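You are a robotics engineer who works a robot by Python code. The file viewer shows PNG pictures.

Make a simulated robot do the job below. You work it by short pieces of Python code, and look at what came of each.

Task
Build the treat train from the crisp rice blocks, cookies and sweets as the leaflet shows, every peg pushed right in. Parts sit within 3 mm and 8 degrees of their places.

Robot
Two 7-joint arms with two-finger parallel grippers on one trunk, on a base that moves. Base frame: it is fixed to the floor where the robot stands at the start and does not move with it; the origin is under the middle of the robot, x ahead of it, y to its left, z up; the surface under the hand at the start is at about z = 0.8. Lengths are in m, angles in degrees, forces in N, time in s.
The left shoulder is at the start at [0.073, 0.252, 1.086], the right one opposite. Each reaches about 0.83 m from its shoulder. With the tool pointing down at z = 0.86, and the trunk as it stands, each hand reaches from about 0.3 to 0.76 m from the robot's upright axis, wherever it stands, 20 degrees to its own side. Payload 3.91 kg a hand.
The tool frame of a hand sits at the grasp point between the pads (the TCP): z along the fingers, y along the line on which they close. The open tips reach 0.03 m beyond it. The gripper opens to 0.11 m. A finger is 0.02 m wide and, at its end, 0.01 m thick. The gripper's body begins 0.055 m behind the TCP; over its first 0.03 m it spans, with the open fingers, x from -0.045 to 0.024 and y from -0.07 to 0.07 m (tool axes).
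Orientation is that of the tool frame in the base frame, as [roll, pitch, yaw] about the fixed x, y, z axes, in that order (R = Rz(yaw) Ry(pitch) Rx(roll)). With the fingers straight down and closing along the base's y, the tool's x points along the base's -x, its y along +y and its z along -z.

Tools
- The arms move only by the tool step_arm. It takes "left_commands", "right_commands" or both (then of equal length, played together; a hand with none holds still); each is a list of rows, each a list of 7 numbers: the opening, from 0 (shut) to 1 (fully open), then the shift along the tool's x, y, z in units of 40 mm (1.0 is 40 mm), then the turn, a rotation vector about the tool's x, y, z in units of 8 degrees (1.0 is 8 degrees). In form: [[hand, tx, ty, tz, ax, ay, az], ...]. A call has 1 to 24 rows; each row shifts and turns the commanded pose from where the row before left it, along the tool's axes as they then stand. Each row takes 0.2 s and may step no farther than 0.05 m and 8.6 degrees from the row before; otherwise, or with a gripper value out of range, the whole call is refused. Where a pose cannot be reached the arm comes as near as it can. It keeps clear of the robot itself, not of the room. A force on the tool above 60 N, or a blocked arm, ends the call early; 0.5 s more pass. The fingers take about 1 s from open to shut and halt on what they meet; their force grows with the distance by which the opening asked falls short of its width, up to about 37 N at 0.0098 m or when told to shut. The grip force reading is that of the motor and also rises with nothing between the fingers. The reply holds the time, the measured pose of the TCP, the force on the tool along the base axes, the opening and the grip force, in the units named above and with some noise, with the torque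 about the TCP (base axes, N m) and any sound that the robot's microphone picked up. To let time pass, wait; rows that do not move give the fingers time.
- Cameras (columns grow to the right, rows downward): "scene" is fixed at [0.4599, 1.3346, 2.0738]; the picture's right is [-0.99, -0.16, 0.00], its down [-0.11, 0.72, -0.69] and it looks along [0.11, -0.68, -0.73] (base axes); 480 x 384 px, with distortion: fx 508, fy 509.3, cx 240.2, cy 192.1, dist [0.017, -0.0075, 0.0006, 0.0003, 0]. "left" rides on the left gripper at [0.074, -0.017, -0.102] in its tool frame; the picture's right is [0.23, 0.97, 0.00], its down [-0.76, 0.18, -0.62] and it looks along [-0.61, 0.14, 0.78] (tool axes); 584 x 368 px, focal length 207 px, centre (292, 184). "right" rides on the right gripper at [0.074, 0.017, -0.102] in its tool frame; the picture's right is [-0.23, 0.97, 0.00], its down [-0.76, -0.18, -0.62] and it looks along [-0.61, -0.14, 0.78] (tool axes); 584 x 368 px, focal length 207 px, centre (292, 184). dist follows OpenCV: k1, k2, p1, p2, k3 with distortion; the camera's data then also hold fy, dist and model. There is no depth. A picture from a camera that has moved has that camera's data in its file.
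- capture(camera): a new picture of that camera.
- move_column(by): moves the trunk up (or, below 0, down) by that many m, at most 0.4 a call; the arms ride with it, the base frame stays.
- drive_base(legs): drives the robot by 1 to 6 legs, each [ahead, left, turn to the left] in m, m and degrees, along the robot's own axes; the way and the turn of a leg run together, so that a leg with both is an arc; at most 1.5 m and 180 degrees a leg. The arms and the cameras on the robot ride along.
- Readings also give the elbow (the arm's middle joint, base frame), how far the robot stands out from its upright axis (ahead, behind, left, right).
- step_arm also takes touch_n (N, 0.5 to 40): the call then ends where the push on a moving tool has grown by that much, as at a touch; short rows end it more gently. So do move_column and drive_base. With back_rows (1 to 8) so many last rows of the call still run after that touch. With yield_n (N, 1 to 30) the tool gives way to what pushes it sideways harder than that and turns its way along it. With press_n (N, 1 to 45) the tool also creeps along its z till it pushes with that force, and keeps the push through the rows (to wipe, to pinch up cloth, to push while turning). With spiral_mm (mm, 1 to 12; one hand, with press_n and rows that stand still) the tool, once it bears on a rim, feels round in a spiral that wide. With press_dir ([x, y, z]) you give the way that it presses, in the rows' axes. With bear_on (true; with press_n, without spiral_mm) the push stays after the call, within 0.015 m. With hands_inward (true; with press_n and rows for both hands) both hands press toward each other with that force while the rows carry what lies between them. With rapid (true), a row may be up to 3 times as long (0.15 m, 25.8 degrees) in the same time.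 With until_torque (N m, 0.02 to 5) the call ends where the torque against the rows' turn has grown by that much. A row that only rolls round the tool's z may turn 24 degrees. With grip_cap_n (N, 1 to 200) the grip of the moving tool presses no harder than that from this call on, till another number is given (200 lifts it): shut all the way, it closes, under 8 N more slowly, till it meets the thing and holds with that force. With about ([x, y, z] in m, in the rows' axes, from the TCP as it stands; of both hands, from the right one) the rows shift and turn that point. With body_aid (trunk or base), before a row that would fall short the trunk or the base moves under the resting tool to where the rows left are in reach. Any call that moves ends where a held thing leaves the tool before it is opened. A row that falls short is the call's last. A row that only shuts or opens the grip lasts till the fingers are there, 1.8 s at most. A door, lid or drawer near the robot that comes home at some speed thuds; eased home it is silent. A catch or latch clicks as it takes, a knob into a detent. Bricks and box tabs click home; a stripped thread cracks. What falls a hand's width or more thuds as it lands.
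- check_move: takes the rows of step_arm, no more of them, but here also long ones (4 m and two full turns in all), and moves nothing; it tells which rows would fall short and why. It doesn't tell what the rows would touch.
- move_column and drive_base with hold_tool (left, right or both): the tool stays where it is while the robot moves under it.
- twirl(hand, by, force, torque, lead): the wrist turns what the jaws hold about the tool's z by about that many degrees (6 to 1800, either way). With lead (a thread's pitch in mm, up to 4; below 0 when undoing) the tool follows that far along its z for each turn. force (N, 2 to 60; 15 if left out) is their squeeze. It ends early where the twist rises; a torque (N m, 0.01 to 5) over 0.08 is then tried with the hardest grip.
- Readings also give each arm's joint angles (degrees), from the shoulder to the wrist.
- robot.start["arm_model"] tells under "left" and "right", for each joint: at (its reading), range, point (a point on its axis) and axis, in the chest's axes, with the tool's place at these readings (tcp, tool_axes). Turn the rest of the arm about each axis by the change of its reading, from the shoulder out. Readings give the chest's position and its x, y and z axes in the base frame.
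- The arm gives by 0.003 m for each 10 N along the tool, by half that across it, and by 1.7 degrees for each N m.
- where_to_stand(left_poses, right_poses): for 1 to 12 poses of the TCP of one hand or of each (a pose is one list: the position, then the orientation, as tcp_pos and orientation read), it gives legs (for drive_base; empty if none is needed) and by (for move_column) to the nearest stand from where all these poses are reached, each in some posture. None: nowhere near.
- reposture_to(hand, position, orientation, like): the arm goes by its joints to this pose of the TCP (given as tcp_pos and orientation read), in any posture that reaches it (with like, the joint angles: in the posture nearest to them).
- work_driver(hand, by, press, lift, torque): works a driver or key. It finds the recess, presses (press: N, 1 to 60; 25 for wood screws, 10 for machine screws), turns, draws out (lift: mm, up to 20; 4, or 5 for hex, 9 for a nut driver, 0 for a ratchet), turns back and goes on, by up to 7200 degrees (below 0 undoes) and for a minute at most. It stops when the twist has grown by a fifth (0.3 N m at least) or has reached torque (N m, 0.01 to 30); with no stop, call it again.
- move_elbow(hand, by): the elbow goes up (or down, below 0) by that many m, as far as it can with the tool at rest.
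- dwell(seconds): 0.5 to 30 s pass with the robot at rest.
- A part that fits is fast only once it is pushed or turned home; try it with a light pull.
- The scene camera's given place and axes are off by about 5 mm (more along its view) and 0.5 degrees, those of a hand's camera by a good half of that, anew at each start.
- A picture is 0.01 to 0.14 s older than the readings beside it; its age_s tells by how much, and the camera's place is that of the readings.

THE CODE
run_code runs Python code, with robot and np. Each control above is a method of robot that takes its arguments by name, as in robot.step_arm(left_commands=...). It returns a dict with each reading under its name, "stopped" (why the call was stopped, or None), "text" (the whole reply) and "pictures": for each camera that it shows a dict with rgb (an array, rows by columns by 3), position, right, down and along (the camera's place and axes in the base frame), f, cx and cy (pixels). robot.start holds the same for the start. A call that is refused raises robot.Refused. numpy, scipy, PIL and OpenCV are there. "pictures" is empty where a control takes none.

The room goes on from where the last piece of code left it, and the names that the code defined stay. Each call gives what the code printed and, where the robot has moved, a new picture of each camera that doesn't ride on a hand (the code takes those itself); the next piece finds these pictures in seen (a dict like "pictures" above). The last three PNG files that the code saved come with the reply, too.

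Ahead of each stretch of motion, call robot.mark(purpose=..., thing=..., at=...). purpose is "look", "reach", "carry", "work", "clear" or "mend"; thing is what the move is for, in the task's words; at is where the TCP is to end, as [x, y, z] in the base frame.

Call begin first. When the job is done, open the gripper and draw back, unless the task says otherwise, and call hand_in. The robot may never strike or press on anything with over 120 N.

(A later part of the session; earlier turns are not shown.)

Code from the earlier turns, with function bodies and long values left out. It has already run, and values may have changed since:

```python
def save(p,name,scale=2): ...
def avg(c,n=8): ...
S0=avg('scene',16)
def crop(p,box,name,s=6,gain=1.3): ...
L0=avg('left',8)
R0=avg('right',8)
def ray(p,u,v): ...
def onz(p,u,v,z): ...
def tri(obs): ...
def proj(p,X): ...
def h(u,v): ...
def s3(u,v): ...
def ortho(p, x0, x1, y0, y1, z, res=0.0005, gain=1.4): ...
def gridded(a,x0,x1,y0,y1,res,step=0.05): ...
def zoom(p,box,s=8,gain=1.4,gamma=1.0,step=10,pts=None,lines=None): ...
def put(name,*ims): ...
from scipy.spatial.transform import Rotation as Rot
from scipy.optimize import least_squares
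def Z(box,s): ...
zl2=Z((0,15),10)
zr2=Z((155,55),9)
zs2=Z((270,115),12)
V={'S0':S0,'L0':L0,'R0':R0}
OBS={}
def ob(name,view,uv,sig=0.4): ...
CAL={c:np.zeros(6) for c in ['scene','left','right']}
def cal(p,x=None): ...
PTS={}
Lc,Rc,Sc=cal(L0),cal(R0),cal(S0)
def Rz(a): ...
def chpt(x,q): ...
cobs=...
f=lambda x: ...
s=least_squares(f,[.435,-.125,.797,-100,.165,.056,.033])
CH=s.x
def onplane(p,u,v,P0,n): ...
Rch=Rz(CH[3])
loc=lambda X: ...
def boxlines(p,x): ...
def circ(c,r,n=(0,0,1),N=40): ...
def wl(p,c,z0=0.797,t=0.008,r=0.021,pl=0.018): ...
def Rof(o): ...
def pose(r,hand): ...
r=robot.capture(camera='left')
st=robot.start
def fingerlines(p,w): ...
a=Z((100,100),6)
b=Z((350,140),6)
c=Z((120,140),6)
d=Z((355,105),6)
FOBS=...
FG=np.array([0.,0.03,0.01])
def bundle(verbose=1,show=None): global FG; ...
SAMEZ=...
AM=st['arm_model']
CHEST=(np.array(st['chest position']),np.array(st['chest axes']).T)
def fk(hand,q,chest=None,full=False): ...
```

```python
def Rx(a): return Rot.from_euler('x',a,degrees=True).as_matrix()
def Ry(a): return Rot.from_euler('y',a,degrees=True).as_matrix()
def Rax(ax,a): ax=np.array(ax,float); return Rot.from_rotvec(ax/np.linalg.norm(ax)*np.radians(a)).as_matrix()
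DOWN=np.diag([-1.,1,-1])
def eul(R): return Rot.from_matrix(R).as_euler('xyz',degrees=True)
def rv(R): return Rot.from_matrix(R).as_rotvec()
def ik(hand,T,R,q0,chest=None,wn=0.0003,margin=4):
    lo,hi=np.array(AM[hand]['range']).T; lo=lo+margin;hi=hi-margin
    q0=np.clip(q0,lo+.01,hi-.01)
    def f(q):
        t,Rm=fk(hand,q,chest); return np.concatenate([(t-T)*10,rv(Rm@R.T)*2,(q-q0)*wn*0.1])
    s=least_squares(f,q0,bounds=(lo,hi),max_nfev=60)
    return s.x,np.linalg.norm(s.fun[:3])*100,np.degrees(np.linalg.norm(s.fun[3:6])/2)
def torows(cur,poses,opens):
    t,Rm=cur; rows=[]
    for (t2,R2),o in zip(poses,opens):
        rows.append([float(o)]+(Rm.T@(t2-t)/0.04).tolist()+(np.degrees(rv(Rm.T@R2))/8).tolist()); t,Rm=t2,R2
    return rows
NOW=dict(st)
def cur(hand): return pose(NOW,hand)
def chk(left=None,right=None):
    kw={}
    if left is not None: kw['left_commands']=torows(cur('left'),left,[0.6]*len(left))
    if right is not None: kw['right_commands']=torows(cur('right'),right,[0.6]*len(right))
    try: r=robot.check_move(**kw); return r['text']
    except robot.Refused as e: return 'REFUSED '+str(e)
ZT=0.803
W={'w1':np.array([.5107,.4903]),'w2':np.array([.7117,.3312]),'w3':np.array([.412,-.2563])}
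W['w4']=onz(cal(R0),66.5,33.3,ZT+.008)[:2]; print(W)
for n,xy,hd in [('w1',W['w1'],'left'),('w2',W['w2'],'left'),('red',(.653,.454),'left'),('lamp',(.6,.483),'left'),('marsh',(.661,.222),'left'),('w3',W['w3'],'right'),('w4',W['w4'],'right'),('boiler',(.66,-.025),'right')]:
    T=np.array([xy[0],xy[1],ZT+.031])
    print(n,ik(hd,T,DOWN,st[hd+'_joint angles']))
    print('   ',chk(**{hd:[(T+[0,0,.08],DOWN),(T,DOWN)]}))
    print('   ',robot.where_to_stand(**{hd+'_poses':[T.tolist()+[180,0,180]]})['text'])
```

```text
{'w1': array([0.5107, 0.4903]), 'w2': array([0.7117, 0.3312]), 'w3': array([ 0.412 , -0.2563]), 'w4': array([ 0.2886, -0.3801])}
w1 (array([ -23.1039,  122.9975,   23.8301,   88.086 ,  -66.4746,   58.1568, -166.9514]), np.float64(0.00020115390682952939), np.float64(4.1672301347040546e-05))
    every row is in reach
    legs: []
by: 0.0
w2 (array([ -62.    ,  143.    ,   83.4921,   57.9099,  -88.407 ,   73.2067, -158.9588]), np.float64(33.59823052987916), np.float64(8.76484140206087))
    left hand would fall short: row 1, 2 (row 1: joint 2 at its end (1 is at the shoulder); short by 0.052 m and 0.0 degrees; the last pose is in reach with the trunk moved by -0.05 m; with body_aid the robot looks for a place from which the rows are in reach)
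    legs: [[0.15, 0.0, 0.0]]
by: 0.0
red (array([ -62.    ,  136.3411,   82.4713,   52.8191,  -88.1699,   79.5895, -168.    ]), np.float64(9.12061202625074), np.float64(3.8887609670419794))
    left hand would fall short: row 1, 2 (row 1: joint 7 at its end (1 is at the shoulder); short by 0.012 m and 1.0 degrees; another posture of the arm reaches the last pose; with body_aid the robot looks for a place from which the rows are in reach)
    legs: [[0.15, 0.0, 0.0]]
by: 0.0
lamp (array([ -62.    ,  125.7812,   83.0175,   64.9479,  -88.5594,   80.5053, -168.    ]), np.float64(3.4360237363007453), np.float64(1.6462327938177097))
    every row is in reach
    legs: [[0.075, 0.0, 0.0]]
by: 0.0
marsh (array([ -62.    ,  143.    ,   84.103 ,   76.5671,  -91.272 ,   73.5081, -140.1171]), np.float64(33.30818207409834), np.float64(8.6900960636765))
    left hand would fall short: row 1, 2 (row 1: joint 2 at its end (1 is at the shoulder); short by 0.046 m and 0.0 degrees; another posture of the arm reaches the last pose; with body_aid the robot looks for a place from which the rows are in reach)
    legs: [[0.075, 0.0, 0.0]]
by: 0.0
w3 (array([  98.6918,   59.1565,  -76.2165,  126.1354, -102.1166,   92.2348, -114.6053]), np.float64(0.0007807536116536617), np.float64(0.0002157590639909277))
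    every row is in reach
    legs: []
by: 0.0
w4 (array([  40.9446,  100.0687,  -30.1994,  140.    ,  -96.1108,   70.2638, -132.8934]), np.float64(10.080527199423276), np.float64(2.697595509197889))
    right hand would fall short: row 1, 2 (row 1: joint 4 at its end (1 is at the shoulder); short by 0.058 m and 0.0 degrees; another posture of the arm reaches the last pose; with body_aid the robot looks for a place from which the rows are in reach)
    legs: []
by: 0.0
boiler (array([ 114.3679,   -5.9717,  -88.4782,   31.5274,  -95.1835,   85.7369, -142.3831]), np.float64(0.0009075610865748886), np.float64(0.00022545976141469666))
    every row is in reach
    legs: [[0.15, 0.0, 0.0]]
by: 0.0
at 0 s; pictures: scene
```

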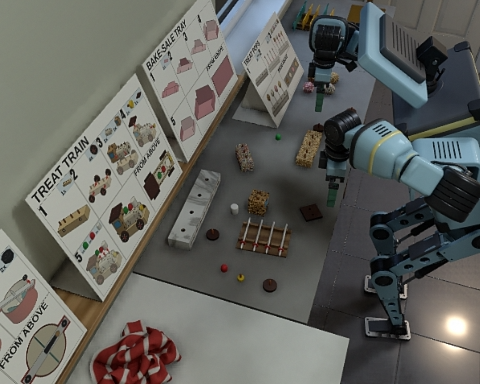

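```python
rng=np.random.default_rng(0)
def rodr(a,th):
    K=np.array([[0,-a[2],a[1]],[a[2],0,-a[0]],[-a[1],a[0],0]]); return np.eye(3)+np.sin(th)*K+(1-np.cos(th))*K@K
MM={}
for hd in AM:
    m=AM[hd]; ax=np.array(m['axis']); ax/=np.linalg.norm(ax,axis=1)[:,None]
    TA=np.array(m['tool_axes']).T; U,_,Vt=np.linalg.svd(TA)
    MM[hd]=dict(ax=ax,pt=np.array(m['point']),at=np.array(m['at']),tcp=np.array(m['tcp']),TA=U@Vt,lo=np.array(m['range'])[:,0],hi=np.array(m['range'])[:,1])
def fk(hand,q,chest=None,full=False):
    cp,cR=chest or CHEST; m=MM[hand]; Rm=np.eye(3);t=np.zeros(3);pts=np.zeros((7,3));axs=np.zeros((7,3))
    dq=np.radians(np.array(q)-m['at'])
    for i in range(7):
        p=Rm@m['pt'][i]+t; a=Rm@m['ax'][i]; pts[i]=p;axs[i]=a
        Ri=rodr(a,dq[i]); Rm=Ri@Rm; t=Ri@(t-p)+p
    T=cp+cR@(Rm@m['tcp']+t); RR=cR@Rm@m['TA']
    return (T,RR,cp+pts@cR.T,axs@cR.T) if full else (T,RR)
def ik(hand,T,R,q0,chest=None,it=60,k=1.0):
    m=MM[hand]; q=np.array(q0,float); lo,hi=m['lo'],m['hi']
    for n in range(it):
        t,Rm,pts,axs=fk(hand,q,chest,True)
        E=R@Rm.T; w=0.5*np.array([E[2,1]-E[1,2],E[0,2]-E[2,0],E[1,0]-E[0,1]]); s_=np.linalg.norm(w); an=np.arctan2(s_,(np.trace(E)-1)/2)
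        w=w/max(s_,1e-9)*an
        e=np.concatenate([T-t,0.25*w]); J=np.vstack([np.cross(axs,t-pts).T,0.25*axs.T])
        Ji=J.T@np.linalg.inv(J@J.T+2e-4*np.eye(6))
        g=np.exp(-(q-lo)/15)-np.exp(-(hi-q)/15)
        dq=Ji@e+(np.eye(7)-Ji@J)@g*(0.4*k if n<it-8 else 0)
        dq*=min(1,0.3/(np.abs(dq).max()+1e-9))
        q=np.clip(q+np.degrees(dq),lo,hi)
    return q,np.linalg.norm(e)*1000,min((q-lo).min(),(hi-q).min()),pts[3]
SEEDS=[[70,50,-70,100,-90,80,-90],[110,30,-70,90,-80,90,0],[40,70,-40,100,-90,60,90],[10,120,20,100,-60,70,-90],[70,40,-50,100,60,-60,0],[60,40,-30,90,0,0,0]]
def best(hand,T,R,chest=None,allsol=False):
    sols=[]
    for s_ in SEEDS:
        q,e,mg,el=ik(hand,T,R,s_,chest,it=50)
        if e<1.5: sols.append((round(mg),np.round(q).astype(int).tolist(),np.round(el,2).tolist()))
    sols.sort(reverse=True)
    return sols if allsol else (sols[0] if sols else None)
def tipsat(tip,R): return np.array(tip)-R[:,2]*0.029
for n,xy,hd in [('w1',W['w1'],'left'),('w2',W['w2'],'left'),('red',(.653,.454),'left'),('w3',W['w3'],'right'),('w4',W['w4'],'right'),('boiler',(.66,-.025),'right')]:
    for tilt in (-20,0,20):
        R=Ry(-tilt)@DOWN
        print(n,tilt,best(hd,tipsat([xy[0],xy[1],ZT+.002],R),R,allsol=True)[:2])
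print(robot.check_move(left_commands=[[1,0,0,1,0,0,0]]))
```

```text
w1 -20 [(19, [121, 56, -105, 66, 100, -96, 9], [0.29, 0.51, 1.08]), (18, [121, 56, -104, 66, 99, -97, 9], [0.28, 0.51, 1.08])]
w1 0 [(28, [100, 70, -73, 88, 83, -87, 17], [0.21, 0.55, 1.04]), (27, [98, 70, -70, 88, 82, -88, 17], [0.21, 0.55, 1.04])]
w1 20 [(40, [65, 79, -40, 104, 72, -69, 23], [0.14, 0.57, 1.03]), (40, [58, 77, -31, 104, 71, -71, 22], [0.14, 0.57, 1.02])]
w2 -20 []
w2 0 []
w2 20 [(39, [101, 37, -65, 64, 62, -76, 24], [0.34, 0.43, 1.0]), (36, [97, 35, -57, 64, 57, -79, 22], [0.34, 0.42, 0.98])]
red -20 []
red 0 [(28, [110, 40, -79, 43, 81, -87, 3], [0.35, 0.44, 1.04]), (27, [109, 39, -76, 43, 79, -88, 3], [0.34, 0.44, 1.04])]
red 20 [(40, [93, 54, -58, 74, 67, -75, 15], [0.27, 0.5, 1.0]), (39, [92, 53, -55, 74, 65, -76, 15], [0.27, 0.5, 0.99])]
w3 -20 [(26, [120, 52, -102, 109, 102, -89, 56], [0.3, -0.5, 1.08]), (26, [120, 52, -102, 109, -78, 89, -124], [0.3, -0.5, 1.08])]
w3 0 [(18, [114, 60, -94, 126, -99, 84, -113], [0.27, -0.53, 1.06]), (18, [114, 60, -94, 126, -99, 84, -113], [0.26, -0.53, 1.06])]
w3 20 [(4, [107, 66, -92, 140, -125, 80, -102], [0.23, -0.54, 1.04]), (4, [102, 66, -87, 140, -125, 82, -103], [0.23, -0.54, 1.03])]
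w4 -20 [(14, [95, 84, -78, 130, -86, 95, -134], [0.13, -0.58, 1.06]), (14, [93, 84, -76, 130, -87, 95, -134], [0.13, -0.58, 1.06])]
w4 0 [(0, [82, 97, -69, 144, -101, 77, -131], [0.07, -0.59, 1.1]), (0, [72, 97, -59, 144, -101, 75, -130], [0.07, -0.59, 1.11])]
w4 20 []
boiler -20 []
boiler 0 [(17, [116, -6, -93, 32, -90, 84, -142], [0.4, -0.19, 1.05]), (17, [116, -6, -93, 32, -91, 84, -142], [0.4, -0.19, 1.05])]
boiler 20 [(32, [116, 9, -96, 68, -110, 73, -116], [0.41, -0.27, 1.05]), (31, [116, 8, -96, 68, -109, 72, -116], [0.41, -0.27, 1.06])]
{'stopped': None, 'text': 'every row is in reach', 'every row is in reach': '', 'pictures': {}}
at 0 s; pictures: scene
```

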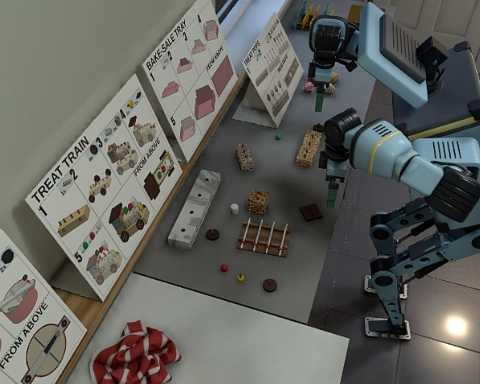

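```python
SEEDS=[[100,60,-73,100,-95,85,-110],[110,30,-70,90,-80,70,0],[80,50,-50,100,-90,60,90]]
Cc=np.array([.4392,-.1185,ZT]); yawc=-99.9
def frame(z,x):
    z=np.array(z,float);z/=np.linalg.norm(z); x=np.array(x,float); x=x-z*(x@z); x/=np.linalg.norm(x); return np.stack([x,np.cross(z,x),z],1)
sn=lambda a:np.sin(np.radians(a)); cs=lambda a:np.cos(np.radians(a))
def ho_frames(B,tau=45,camA=-1,yaw=0):
    sg=1 if B=='right' else -1
    RB=frame([0,sg*sn(tau),-cs(tau)],[0,sg,0]); w=RB[:,0]
    RA=frame(-w,[camA,0,0]); return Rz(yaw)@RA,Rz(yaw)@RB
Rc_=Rz(yawc); Xc,Yc,Zc=Rc_.T
for B,A,sg in (('right','left',1),('left','right',-1)):
    for Hp in ([.47,-.08,.92],[.5,0,.92]):
        RA,RB=ho_frames(B); Hp=np.array(Hp)
        print(B,'HO',Hp,'A',best(A,Hp-RA[:,2]*.026,RA),'B',best(B,Hp-RB[:,2]*.022,RB))
    for al in (30,40):
        R=frame(sg*Xc*sn(al)-Zc*cs(al),sg*Xc); print(' hold',al,best(A,tipsat(Cc+[0,0,.01],R),R))
    for side in (1,-1):
        for be in (0,20):
            R=frame(-sg*Xc*sn(be)-Zc*cs(be),-side*Yc); ax=Cc+sg*.055*Xc+side*.038*Yc+.023*Zc
            print(' ins',side,be,best(B,ax-R[:,2]*.022,R))
R=Rz(50)@DOWN
print(best('left',np.array([.5107,.4903,.9]),R,allsol=True))
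```

```text
right HO [ 0.47 -0.08  0.92] A (38, [107, 25, -76, 106, -90, 57, -103], [0.38, 0.36, 1.02]) B (30, [102, 49, -69, 114, -77, 61, -31], [0.3, -0.48, 1.02])
right HO [0.5  0.   0.92] A (39, [104, 35, -71, 105, -82, 61, -116], [0.35, 0.42, 1.01]) B (39, [106, 35, -73, 105, -82, 60, -26], [0.36, -0.42, 1.02])
 hold 30 (35, [107, 12, -88, 96, -95, 62, -18], [0.4, 0.29, 1.01])
 hold 40 (40, [101, 17, -84, 98, -94, 55, -24], [0.38, 0.32, 0.98])
 ins 1 0 (31, [121, 43, -98, 113, -93, 82, -99], [0.34, -0.46, 1.08])
 ins 1 20 (27, [104, 55, -81, 117, -94, 71, -110], [0.28, -0.51, 1.03])
 ins -1 0 (16, [121, 45, -100, 128, -96, 83, 94], [0.33, -0.47, 1.08])
 ins -1 20 (11, [104, 59, -83, 133, -99, 70, 83], [0.26, -0.52, 1.03])
left HO [ 0.47 -0.08  0.92] A (30, [100, 49, -66, 114, -77, 63, -121], [0.3, -0.48, 1.01]) B (39, [108, 24, -77, 105, -90, 56, -13], [0.38, 0.36, 1.02])
left HO [0.5  0.   0.92] A (39, [104, 35, -71, 105, -82, 61, -116], [0.35, -0.42, 1.01]) B (39, [105, 35, -72, 105, -82, 60, -26], [0.36, 0.42, 1.02])
 hold 30 (21, [98, 53, -79, 123, -99, 62, -13], [0.28, -0.5, 1.0])
 hold 40 (21, [90, 58, -73, 123, -95, 52, -22], [0.25, -0.52, 0.99])
 ins 1 0 (23, [121, 0, -99, 81, -88, 82, -109], [0.41, 0.22, 1.08])
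 ins 1 20 (35, [112, 12, -89, 89, -90, 70, -114], [0.4, 0.29, 1.04])
 ins -1 0 (27, [122, 4, -99, 99, -90, 81, 85], [0.41, 0.25, 1.09])
 ins -1 20 (37, [112, 17, -91, 107, -95, 69, 80], [0.4, 0.32, 1.04])
[(24, [120, 71, -88, 89, -90, 91, -112], [0.21, 0.56, 1.08]), (24, [120, 71, -88, 89, -90, 91, -112], [0.21, 0.56, 1.08])]
at 0 s; pictures: none, as the robot has not moved
```

```python
from scipy.ndimage import gaussian_filter1d
from scipy.spatial.transform import Slerp
GRIP={'left':1.0,'right':1.0}
def upd(r,pr=True):
    global CHEST
    for k,v in r.items():
        if k not in('pictures','text'): NOW[k]=v
    if 'chest position' in r: CHEST=(np.array(r['chest position']),np.array(r['chest axes']).T)
    if pr:
        if r['stopped']: print('STOPPED',r['stopped'])
        for hd in('left','right'):
            if hd+'_tcp_pos' in r: print(hd[0],r[hd+'_tcp_pos'],r[hd+'_orientation'],'F',r[hd+'_ft_force'],'w',r[hd+'_gripper_width'],r[hd+'_finger_force'],'q',np.round(r[hd+'_joint angles']).astype(int).tolist())
        known=('clock','left_','right_','trunk travel','robot x','stands out','chest ')
        for l in r['text'].split('\n'):
            if not l.startswith(known): print('  >',l)
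    return r
MOUNT={}
for p,hd in [(L0,'left'),(R0,'right')]:
    Rm=np.stack([p['right'],p['down'],p['along']],1); U,_,Vt=np.linalg.svd(Rm)
    MOUNT[hd]=(p['R'].T@(p['position']-p['t']),p['R'].T@U@Vt)
def snap(cam,name,n=4):
    p=avg(cam,n); p['cam']=cam
    if cam!='scene':
        Rm=np.stack([p['right'],p['down'],p['along']],1); U,_,Vt=np.linalg.svd(Rm)
        p['R']=U@Vt@MOUNT[cam][1].T; p['t']=p['position']-p['R']@MOUNT[cam][0]; p['w']=NOW[cam+'_gripper_width']
    p['poses']={hd:cur(hd) for hd in('left','right')}
    V[name]=p; return p
def dense(start,wps,o0,sm=0.12,M=300):
    P=[start]+[w[:2] for w in wps]; O=[o0]
    for w in wps: O.append(w[2] if len(w)>2 and w[2] is not None else O[-1])
    L=[max(np.linalg.norm(b[0]-a[0])/0.04,np.degrees(np.linalg.norm(rv(a[1].T@b[1])))/8,1e-3) for a,b in zip(P,P[1:])]
    s=np.concatenate([[0],np.cumsum(L)]); u=np.linspace(0,s[-1],M)
    pos=np.stack([np.interp(u,s,[p[0][i] for p in P]) for i in range(3)],1)
    q=Slerp(s,Rot.from_matrix([p[1] for p in P]))(np.clip(u,0,s[-1])).as_quat()
    for i in range(1,M):
        if q[i]@q[i-1]<0:q[i]*=-1
    A=np.hstack([pos,q])
    if len(wps)>1:
        sig=min(0.3*min(L),1.2)/s[-1]*M
        pad=np.vstack([2*A[0]-A[:0:-1],A,2*A[-1]-A[-2::-1]]); A=gaussian_filter1d(pad,max(sig,0.01),axis=0)[M-1:2*M-1]
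    return A[:,:3],Rot.from_quat(A[:,3:]),np.interp(u,s,O)
def plan(left=None,right=None,v=0.036,wv=7.8,nmin=2,starts=None):
    D={};N=nmin
    for hd,w in(('left',left),('right',right)):
        if w is None: continue
        pos,ro,op=dense(starts[hd] if starts else cur(hd),w,GRIP[hd])
        m=np.maximum(np.linalg.norm(np.diff(pos,axis=0),axis=1)/v,np.degrees((ro[:-1].inv()*ro[1:]).magnitude())/wv)+1e-6
        c=np.concatenate([[0],np.cumsum(m)]); D[hd]=(pos,ro,op,c); N=max(N,int(np.ceil(c[-1]+1.6)))
    wt=np.ones(N)
    if N>=4: wt[0]=wt[-1]=0.45; wt[1]=wt[-2]=0.8
    fr=np.cumsum(wt)/wt.sum(); out={}
    for hd,(pos,ro,op,c) in D.items():
        ii=np.interp(fr*c[-1],c,np.arange(len(c))); ii[-1]=len(c)-1
        pp=np.stack([np.interp(ii,np.arange(len(c)),pos[:,k]) for k in range(3)],1)
        rr=Slerp(np.arange(len(c)),ro)(ii).as_matrix(); oo=np.interp(ii,np.arange(len(c)),op)
        out[hd]=(list(zip(pp,rr)),oo)
    return out
def go(left=None,right=None,v=0.036,wv=7.8,nmin=2,check=True,dry=False,pr=True,**kw):
    pl=plan(left,right,v,wv,nmin)
    rows={hd:torows(cur(hd),*pl[hd]) for hd in pl}; N=len(next(iter(rows.values())))
    if check or dry:
        ii=np.unique(np.round(np.linspace(0,N-1,min(N,24))).astype(int))
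        t=robot.check_move(**{hd+'_commands':torows(cur(hd),[pl[hd][0][i] for i in ii],pl[hd][1][ii]) for hd in pl})['text']
        if dry: print(N,'rows:',t); return pl
        if t!='every row is in reach': raise RuntimeError(t)
    nc=int(np.ceil(N/24)); e=np.round(np.linspace(0,N,nc+1)).astype(int)
    for a,b in zip(e,e[1:]):
        r=robot.step_arm(**{hd+'_commands':rows[hd][a:b] for hd in rows},**kw)
        for hd in rows: GRIP[hd]=rows[hd][b-1][0]
        upd(r,pr and (b==N or bool(r['stopped'])))
        if r['stopped']: break
    return r
def mark(p,t,at): robot.mark(purpose=p,thing=t,at=[float(x) for x in at])
RP=Rz(50)@DOWN
T=np.array([.5107,.4903,ZT+.03+.06])
mark('reach','cookie wheel 1',[.5107,.4903,ZT+.03])
r=upd(robot.reposture_to(hand='left',position=T.tolist(),orientation=eul(RP).tolist(),like=[110,70,-80,89,-92,88,-112]))
p=snap('left','L1'); print(p['t'],eul(p['R']),NOW['chest position'],NOW['robot x, y, heading'])
save(p,'a.png',2)
```

```text
l [0.5108, 0.4899, 0.8929] [-179.9, -0.1, -130.0] F [-1.1, 0.2, -0.6] w 0.11 0.0 q [111, 71, -78, 89, -93, 93, -112]
r [0.4285, -0.0432, 1.1214] [180.0, 0.0, -180.0] F [-0.1, -0.2, 0.5] w 0.1098 0.1 q [134, 16, -66, 97, -73, 115, -92]
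[0.5122 0.491  0.8932] [-179.8789   -0.0935 -129.832 ] [0.0563, -0.0006, 1.0957] [-0.0009, 0.001, -0.2]
at 4 s; pictures: scene, a.png
```

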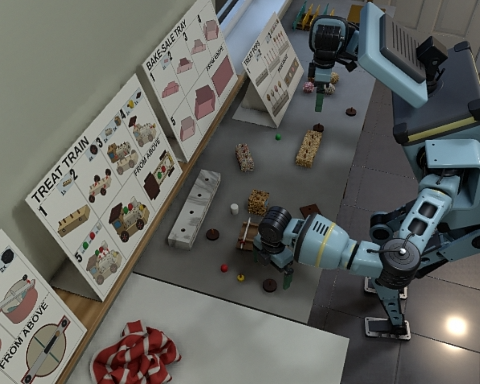

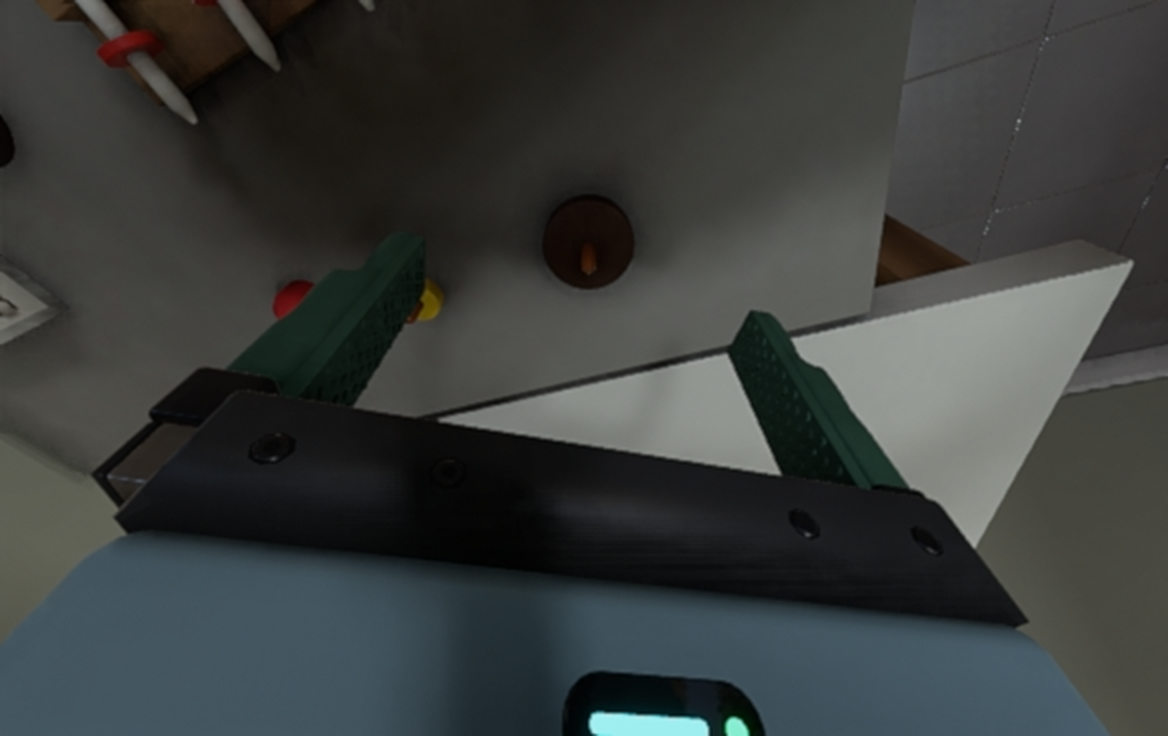

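```python
for hd in('left','right'):
    t,Rm=cur(hd)
    for i in range(3):
        q=robot.capture(camera=hd)['pictures'][hd]
        print(hd,q['position'],Rm.T@(q['position']-t),Rm.T@q['right'],Rm.T@q['along'])
    print('fk',fk(hd,NOW[hd+'_joint angles'])[0],eul(fk(hd,NOW[hd+'_joint angles'])[1]),t)
p=V['L1']
put('a.png',zoom(p,(262,88,326,152),12,gain=3,lines=wl(cal(p),PTS['w1tip'],ZT,pl=.02)),zoom(p,(262,88,326,152),12,gain=3))
put('b.png',zoom(p,(0,0,230,170),6,gain=2))
```

```text
left [0.4763 0.423  0.9952] [ 0.0736 -0.0168 -0.1021] [ 0.2289  0.9734 -0.0011] [-0.6055  0.1433  0.7828]
left [0.4763 0.423  0.9952] [ 0.0736 -0.0168 -0.1021] [ 0.2289  0.9734 -0.0011] [-0.6055  0.1433  0.7828]
left [0.4763 0.423  0.9952] [ 0.0736 -0.0168 -0.1021] [ 0.2289  0.9734 -0.0011] [-0.6055  0.1433  0.7828]
fk [0.5112 0.4892 0.8926] [-179.7639   -0.19   -129.9066] [0.5108 0.4899 0.8929]
right [ 0.358  -0.0288  1.2225] [ 0.0705  0.0144 -0.1011] [-0.2279  0.9736 -0.0013] [-0.6067 -0.141   0.7823]
right [ 0.358  -0.0288  1.2225] [ 0.0705  0.0144 -0.1011] [-0.2279  0.9736 -0.0013] [-0.6067 -0.141   0.7823]
right [ 0.358  -0.0288  1.2225] [ 0.0705  0.0144 -0.1011] [-0.2279  0.9736 -0.0013] [-0.6067 -0.141   0.7823]
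fk [ 0.43   -0.0444  1.1209] [ 179.9257    0.0587 -179.9536] [ 0.4285 -0.0432  1.1214]
at 4 s; pictures: a.png, b.png
```

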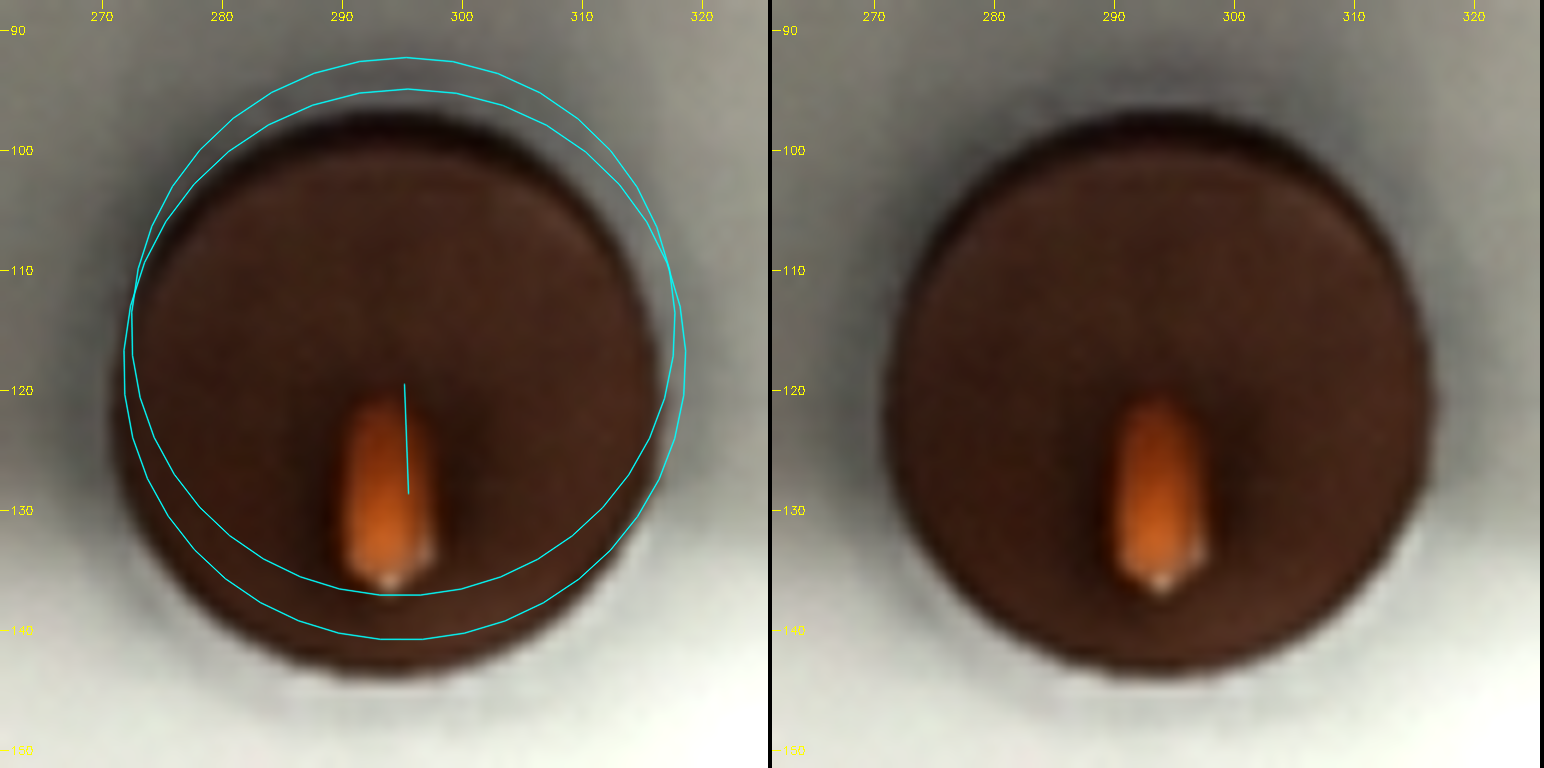

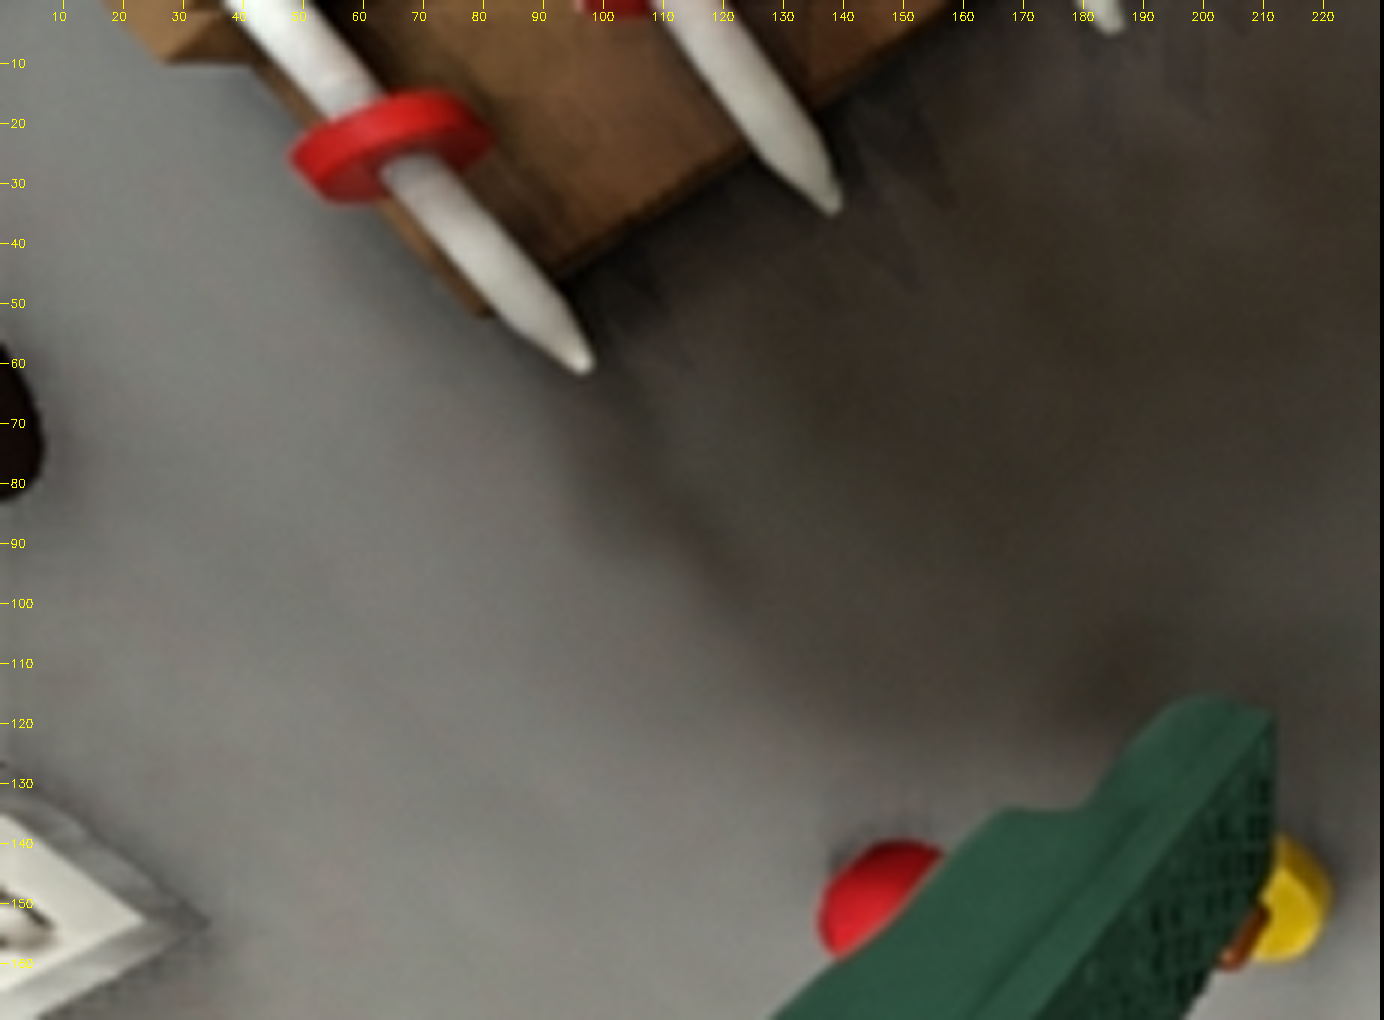

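```python
from scipy.ndimage import map_coordinates
from scipy.spatial import ConvexHull
# camera in tool frame (position, rotation), calibrated
CAMT={}
for p,hd in [(L0,'left'),(R0,'right')]:
    q=cal(p); CAMT[hd]=(p['R'].T@(q['position']-p['t']),p['R'].T@np.stack([q['right'],q['down'],q['along']],1))
def camat(p,t,Rm,mount=None):
    mp,mR=mount or CAMT[p['cam']]; q=dict(p); q['position']=t+Rm@mp; q['right'],q['down'],q['along']=(Rm@mR).T; return q
def wc(p,mount=None):  # world camera from the TCP reading
    return cal(p) if p['cam']=='scene' else camat(p,*p['poses'][p['cam']],mount)
def tc(p,mount=None): return camat(p,np.zeros(3),np.eye(3),mount)
for p in (L0,R0,S0): p['poses']={hd:pose(st,hd) for hd in('left','right')}
def hull_pts(q,P3,N=72):
    uv=proj(q,P3); hl=uv[ConvexHull(uv).vertices]; return hl
def sd_hull(hl,pts):
    e=np.roll(hl,-1,0)-hl; n=np.stack([e[:,1],-e[:,0]],1); n/=np.linalg.norm(n,axis=1)[:,None]+1e-12
    return ((pts[:,None,:]-hl[None])*n[None]).sum(-1).max(1)
def edge_pts(p,hl,rng_=4,N=72,feat=None,sign=0):
    img=p['flt']; c=np.vstack([hl,hl[:1]]); s=np.concatenate([[0],np.cumsum(np.linalg.norm(np.diff(c,axis=0),axis=1))])
    u=np.linspace(0,s[-1],N,endpoint=False); P=np.stack([np.interp(u,s,c[:,i]) for i in range(2)],1)
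    tn=np.roll(P,-1,0)-np.roll(P,1,0); n=np.stack([tn[:,1],-tn[:,0]],1); n/=np.linalg.norm(n,axis=1)[:,None]
    d=np.arange(-rng_,rng_+.01,.1); G=P[:,None]+d[None,:,None]*n[:,None]
    ch=[img[...,i] for i in range(3)] if feat is None else [feat(img)]
    g=np.stack([gaussian_filter1d(map_coordinates(k,[G[...,1],G[...,0]],order=3,mode='nearest'),5,axis=1,order=1) for k in ch],-1)
    g=np.linalg.norm(g,axis=-1) if sign==0 else sign*g.sum(-1)
    i=g.argmax(1); ok=(i>3)&(i<len(d)-4)&(P[:,0]>1)&(P[:,1]>1)&(P[:,0]<img.shape[1]-2)&(P[:,1]<img.shape[0]-2)
    return G[np.arange(N),i][ok]
def fit_sil(model,x0,views,rngs=(6,3,2),prior=None,keep=None,**kw):
    x=np.array(x0,float)
    for rg in rngs:
        E=[edge_pts(q,hull_pts(q,model(x)),rg,**kw) for q in views]
        if keep: E=[e[keep(i,e)] for i,e in enumerate(E)]
        def f(y):
            o=[sd_hull(hull_pts(q,model(y)),e) for q,e in zip(views,E)]
            if prior is not None: o.append((y-np.array(x0))/np.array(prior)*0.3)
            return np.concatenate(o)
        s=least_squares(f,x,loss='cauchy',f_scale=0.4,x_scale=1e-3,diff_step=None); x=s.x
    return x,E,np.median(np.abs(s.fun))
def cyl(c,r,t,n=(0,0,1)):
    n=np.array(n,float)/np.linalg.norm(n); return np.vstack([circ(c,r,n,60),circ(np.array(c)+t*n,r,n,60)])
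p=V['L1']; q=wc(p)
c0=onz(q,294,123,ZT+.008); print(c0)
for zt in (ZT-.003,ZT,ZT+.003):
    x,E,m=fit_sil(lambda x:cyl([x[0],x[1],zt],x[2],x[3]),[c0[0],c0[1],.021,.008],[q],sign=1); print(zt,x,m)
    o,d=ray(q,294,136); k=np.linalg.lstsq(d[:2,None],x[:2]-o[:2],rcond=None)[0][0]; print(' tip',o+k*d-[0,0,zt])
```

```text
[0.5117 0.4915 0.811 ]
0.8 [0.5125 0.4927 0.0212 0.0082] 0.09961845878756606
 tip [0.5125 0.4927 0.0348]
0.803 [0.512  0.4917 0.0209 0.0081] 0.09564636042602706
 tip [0.512  0.4917 0.0343]
0.806 [0.5115 0.4906 0.0206 0.008 ] 0.0957116435775135
 tip [0.5115 0.4906 0.0337]
at 4 s; pictures: none, as the robot has not moved
```

```python
def line(hand,d,step=0.002,op=None,extra=None,**kw):
    t,Rm=cur(hand); d=np.array(d,float); n=max(1,int(np.ceil(np.linalg.norm(d)/step-1e-9)))
    o=GRIP[hand] if op is None else op
    rows=[[o]+(Rm.T@d/n/.04).tolist()+[0,0,0]]*n
    for e in (extra or []): rows.append([o]+(Rm.T@np.array(e,float)/.04).tolist()+[0,0,0])
    GRIP[hand]=o
    return upd(robot.step_arm(**{hand+'_commands':rows},**kw))
def grip(hand,op,cap=None,n=1):
    GRIP[hand]=op; kw={} if cap is None else {'grip_cap_n':cap}
    return upd(robot.step_arm(**{hand+'_commands':[[op,0,0,0,0,0,0]]*n},**kw))
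go(left=[(np.array([.512,.4917,ZT+.03+.007]),RP,0.56)],v=0.02)
p=snap('left','L2')
r=line('left',[0,0,-.012],step=.0015,touch_n=2.5)
print(r['text'])
save(p,'a.png',2)
```

```text
l [0.5116, 0.4915, 0.8417] [179.9, 0.1, -129.9] F [-0.1, 0.0, 0.2] w 0.0609 0.0 q [108, 70, -83, 88, -94, 85, -112]
r [0.4284, -0.0432, 1.1215] [180.0, 0.0, -180.0] F [0.2, 0.6, -0.3] w 0.1098 0.0 q [134, 16, -66, 97, -72, 115, -92]
  > left joints allow a turn about the tool's z of: [60.0, -280.0]
STOPPED stopped in row 8 (left hand): the force on the tool changed by as much as was asked; the commanded pose now lies on the row's line, as far along as the tool got
l [0.5122, 0.4923, 0.8297] [179.9, 0.2, -129.9] F [0.7, 0.1, 0.1] w 0.0609 0.0 q [107, 70, -83, 87, -95, 84, -112]
r [0.4283, -0.0432, 1.1215] [180.0, 0.0, -180.0] F [0.2, 0.2, 0.6] w 0.1098 0.1 q [134, 16, -66, 97, -72, 115, -92]
  > left joints allow a turn about the tool's z of: [60.0, -280.0]
  > stopped in row 8 (left hand): the force on the tool changed by as much as was asked; the commanded pose now lies on the row's line, as far along as the tool got
clock: 8.0
left_tcp_pos: [0.5122, 0.4923, 0.8297]
left_orientation: [179.9, 0.2, -129.9]
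left_ft_force: [0.7, 0.1, 0.1]
left_torque: [-0.08, 0.02, -0.03]
left_gripper_width: 0.0609
left_finger_force: 0.0
left_joint angles: [106.9, 69.9, -82.9, 87.3, -94.6, 83.9, -112.5]
left_elbow: [0.2117, 0.5511, 1.0565]
right_tcp_pos: [0.4283, -0.0432, 1.1215]
right_orientation: [180.0, 0.0, -180.0]
right_ft_force: [0.2, 0.2, 0.6]
right_torque: [-0.01, 0.0, -0.03]
right_gripper_width: 0.1098
right_finger_force: 0.1
right_joint angles: [133.9, 15.9, -65.9, 96.8, -72.5, 115.2, -92.5]
right_elbow: [0.3883, -0.3167, 1.1745]
left joints allow a turn about the tool's z of: [60.0, -280.0]
trunk travel left (down, up): [-0.35, 0.164]
robot x, y, heading: [-0.0009, 0.001, -0.2]
stands out: [0.571, 0.306, 0.617, 0.386]
chest position: [0.0561, -0.0006, 1.0955]
chest axes: [[0.8596, 0.0, -0.511], [0.0, 1.0, 0.0], [0.511, 0.0, 0.8596]]
stopped in row 8 (left hand): the force on the tool changed by as much as was asked; the commanded pose now lies on the row's line, as far along as the tool got
at 8 s; pictures: scene, a.png
```

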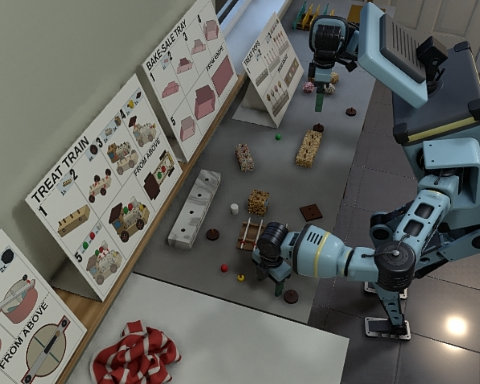

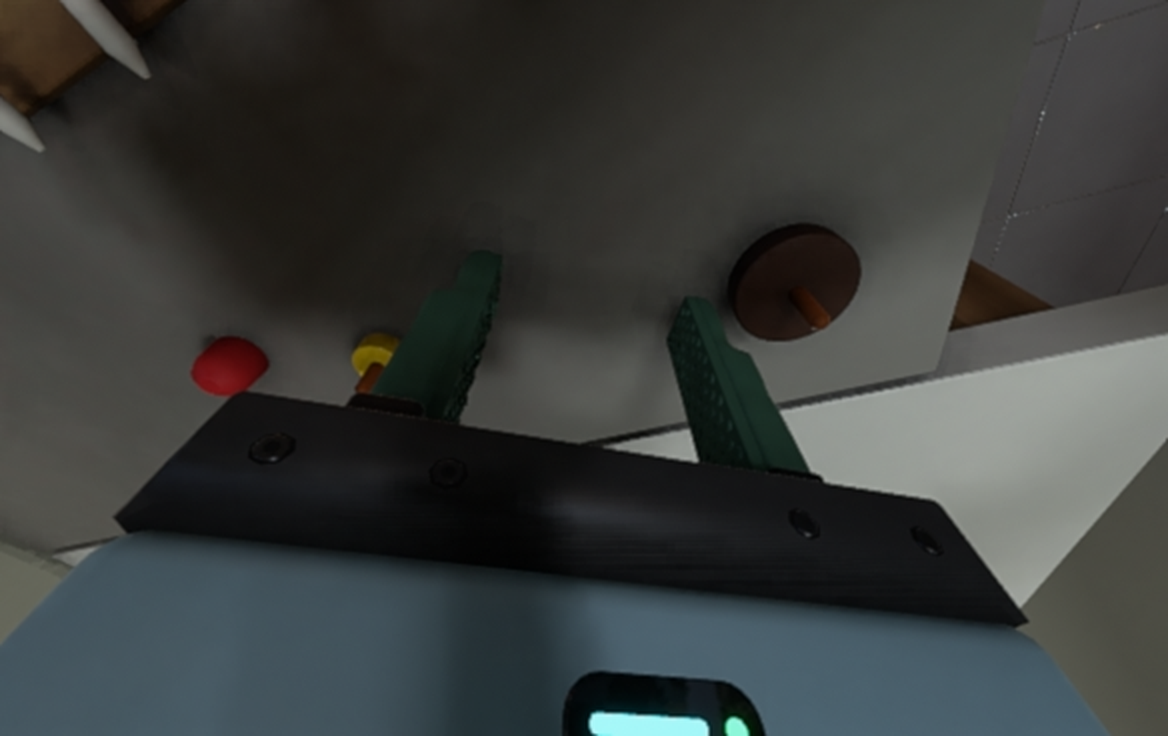

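```python
pl=plan(left=[(np.array([.512,.4917,ZT+.03+.007]),RP,0.56)],v=0.02,starts={'left':V['L1']['poses']['left']})
print(np.array(torows(V['L1']['poses']['left'],*pl['left'])))
ZT=0.7997
p=snap('left','L3'); S1=snap('scene','S1',6)
for nm in ('L1','L2','L3'):
    pp=V[nm]; t,Rm=pp['poses']['left']; print(nm,Rm.T@(pp['position']-t))
for nm,uv in (('L2',(400,143)),('L3',(404,152))):
    q=wc(V[nm]); c0=onz(q,*uv,ZT+.008)
    x,E,m=fit_sil(lambda x:cyl([x[0],x[1],ZT],x[2],x[3]),[c0[0],c0[1],.021,.008],[q],rngs=(10,6,3,2),sign=1); print(nm,x,m)
print('counter corner',tri([(wc(L0),*h(976,115)),(wc(V['L1']),*h(1131,261)),(wc(S0),*s3(1046,1016))]))
put('a.png',zoom(p,(340,90,480,210),7,gain=2,lines=wl(q,x,ZT,pl=.026)))
put('b.png',zoom(S1,(200,100,370,320),6,gain=1.5))
```

```text
[[ 0.56   -0.0072  0.0011  0.17   -0.0016 -0.0016  0.    ]
 [ 0.56   -0.0127  0.0018  0.3023 -0.0029 -0.0029  0.    ]
 [ 0.56   -0.0158  0.0021  0.3778 -0.0036 -0.0036  0.    ]
 [ 0.56   -0.0125  0.0015  0.3023 -0.0029 -0.0029  0.    ]
 [ 0.56   -0.0069  0.0008  0.17   -0.0016 -0.0016  0.    ]]
L1 [ 0.0736 -0.0168 -0.1021]
L2 [ 0.0728 -0.0168 -0.1019]
L3 [ 0.0736 -0.0175 -0.1031]
L2 [0.4456 0.5234 0.0215 0.0093] 0.09876814661039801
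L3 [0.446  0.5226 0.0213 0.0093] 0.09931698221198562
counter corner (array([0.279 , 0.6198, 0.8016]), [1.3, 1.0, 0.7])
at 8 s; pictures: a.png, b.png
```

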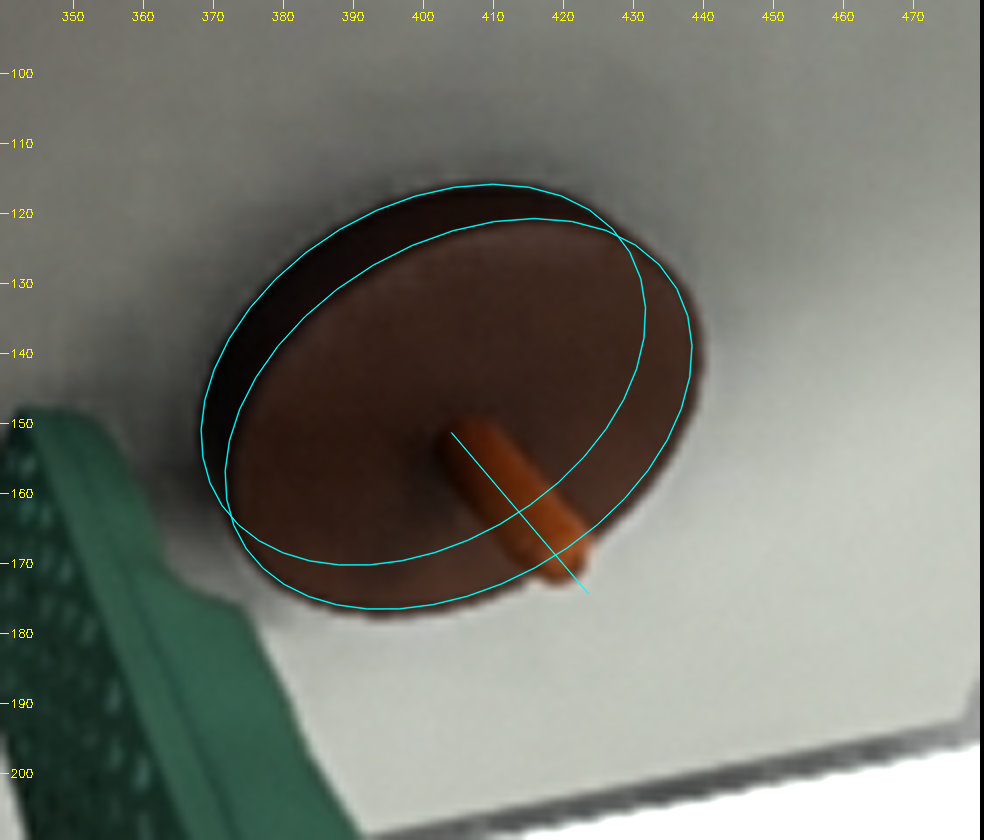

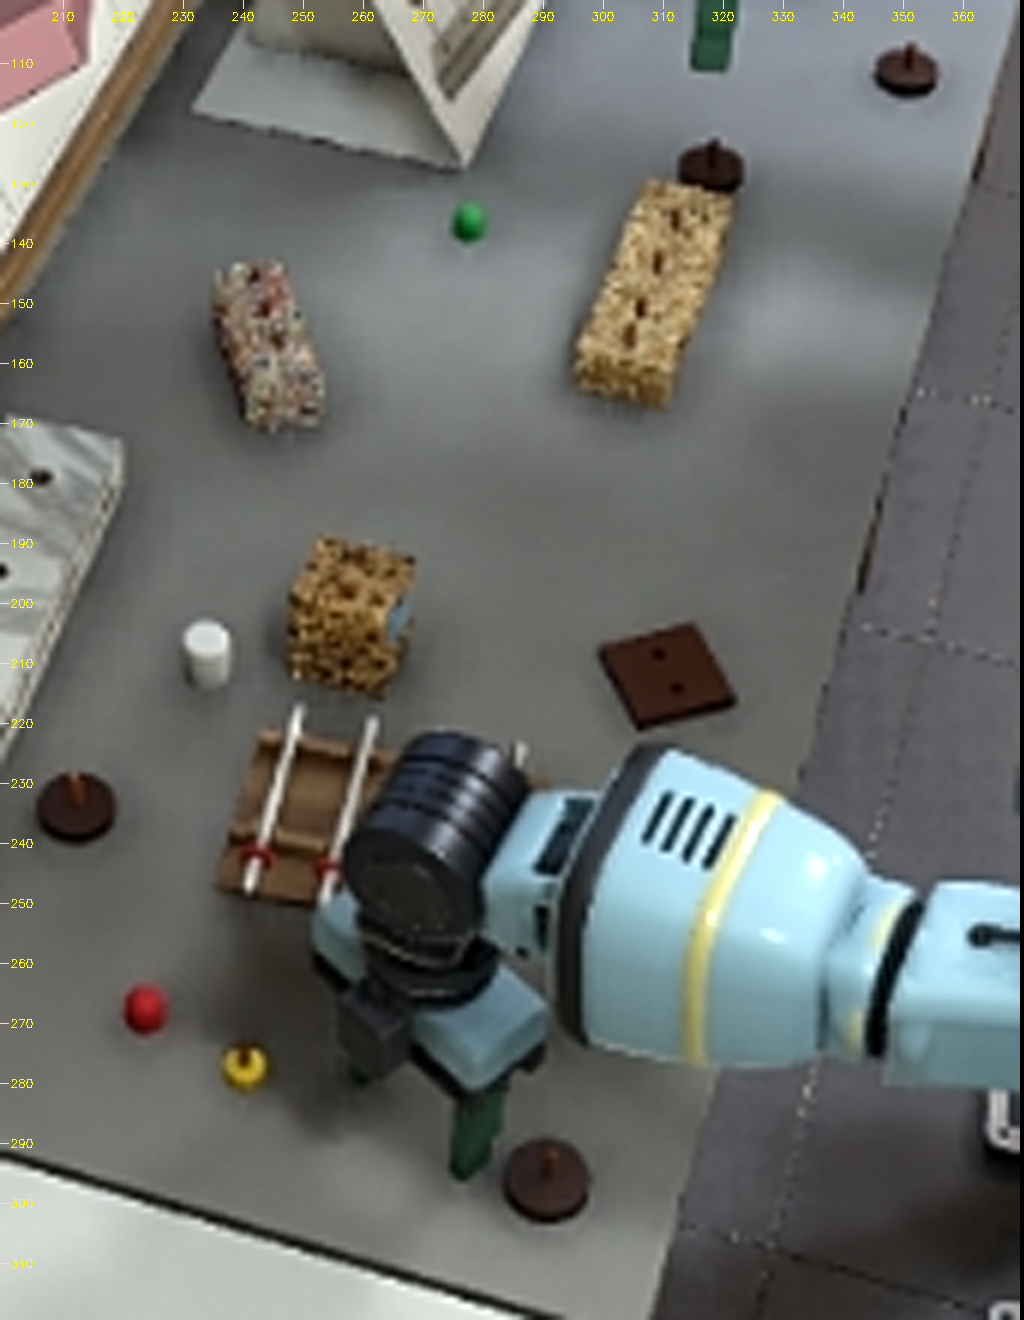

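```python
t,Rm=cur('left'); g=np.array([.446,.5228,ZT+.03])
mark('mend','cookie wheel 1',g)
go(left=[(t+[0,0,.05],RP),(g+[0,0,.05],RP),(g+[0,0,.003],RP)],v=0.022)
p=snap('left','L4'); t,Rm=cur('left'); print(Rm.T@(p['position']-t))
q=tc(p); zt=t[2]-ZT
x,E,m=fit_sil(lambda x:cyl([x[0],x[1],zt],x[2],x[3],(0,0,-1)),[0,0,.021,.008],[q],rngs=(6,3,2),sign=1); print(x,m)
put('a.png',zoom(p,(230,100,370,210),8,gain=2.5,pts=E[0]))
```

```text
l [0.4468, 0.5231, 0.8323] [179.8, 0.1, -129.9] F [0.2, 0.0, -0.8] w 0.0609 0.1 q [104, 82, -82, 98, -94, 82, -114]
r [0.4284, -0.0432, 1.1214] [180.0, 0.0, -180.0] F [-1.0, -0.2, -0.3] w 0.1098 0.1 q [134, 16, -66, 97, -72, 115, -92]
  > left joints allow a turn about the tool's z of: [50.0, -280.0]
[ 0.0738 -0.017  -0.1035]
[ 0.0005 -0.0015  0.0214  0.0086] 0.08581298322405376
at 10 s; pictures: scene, a.png
```

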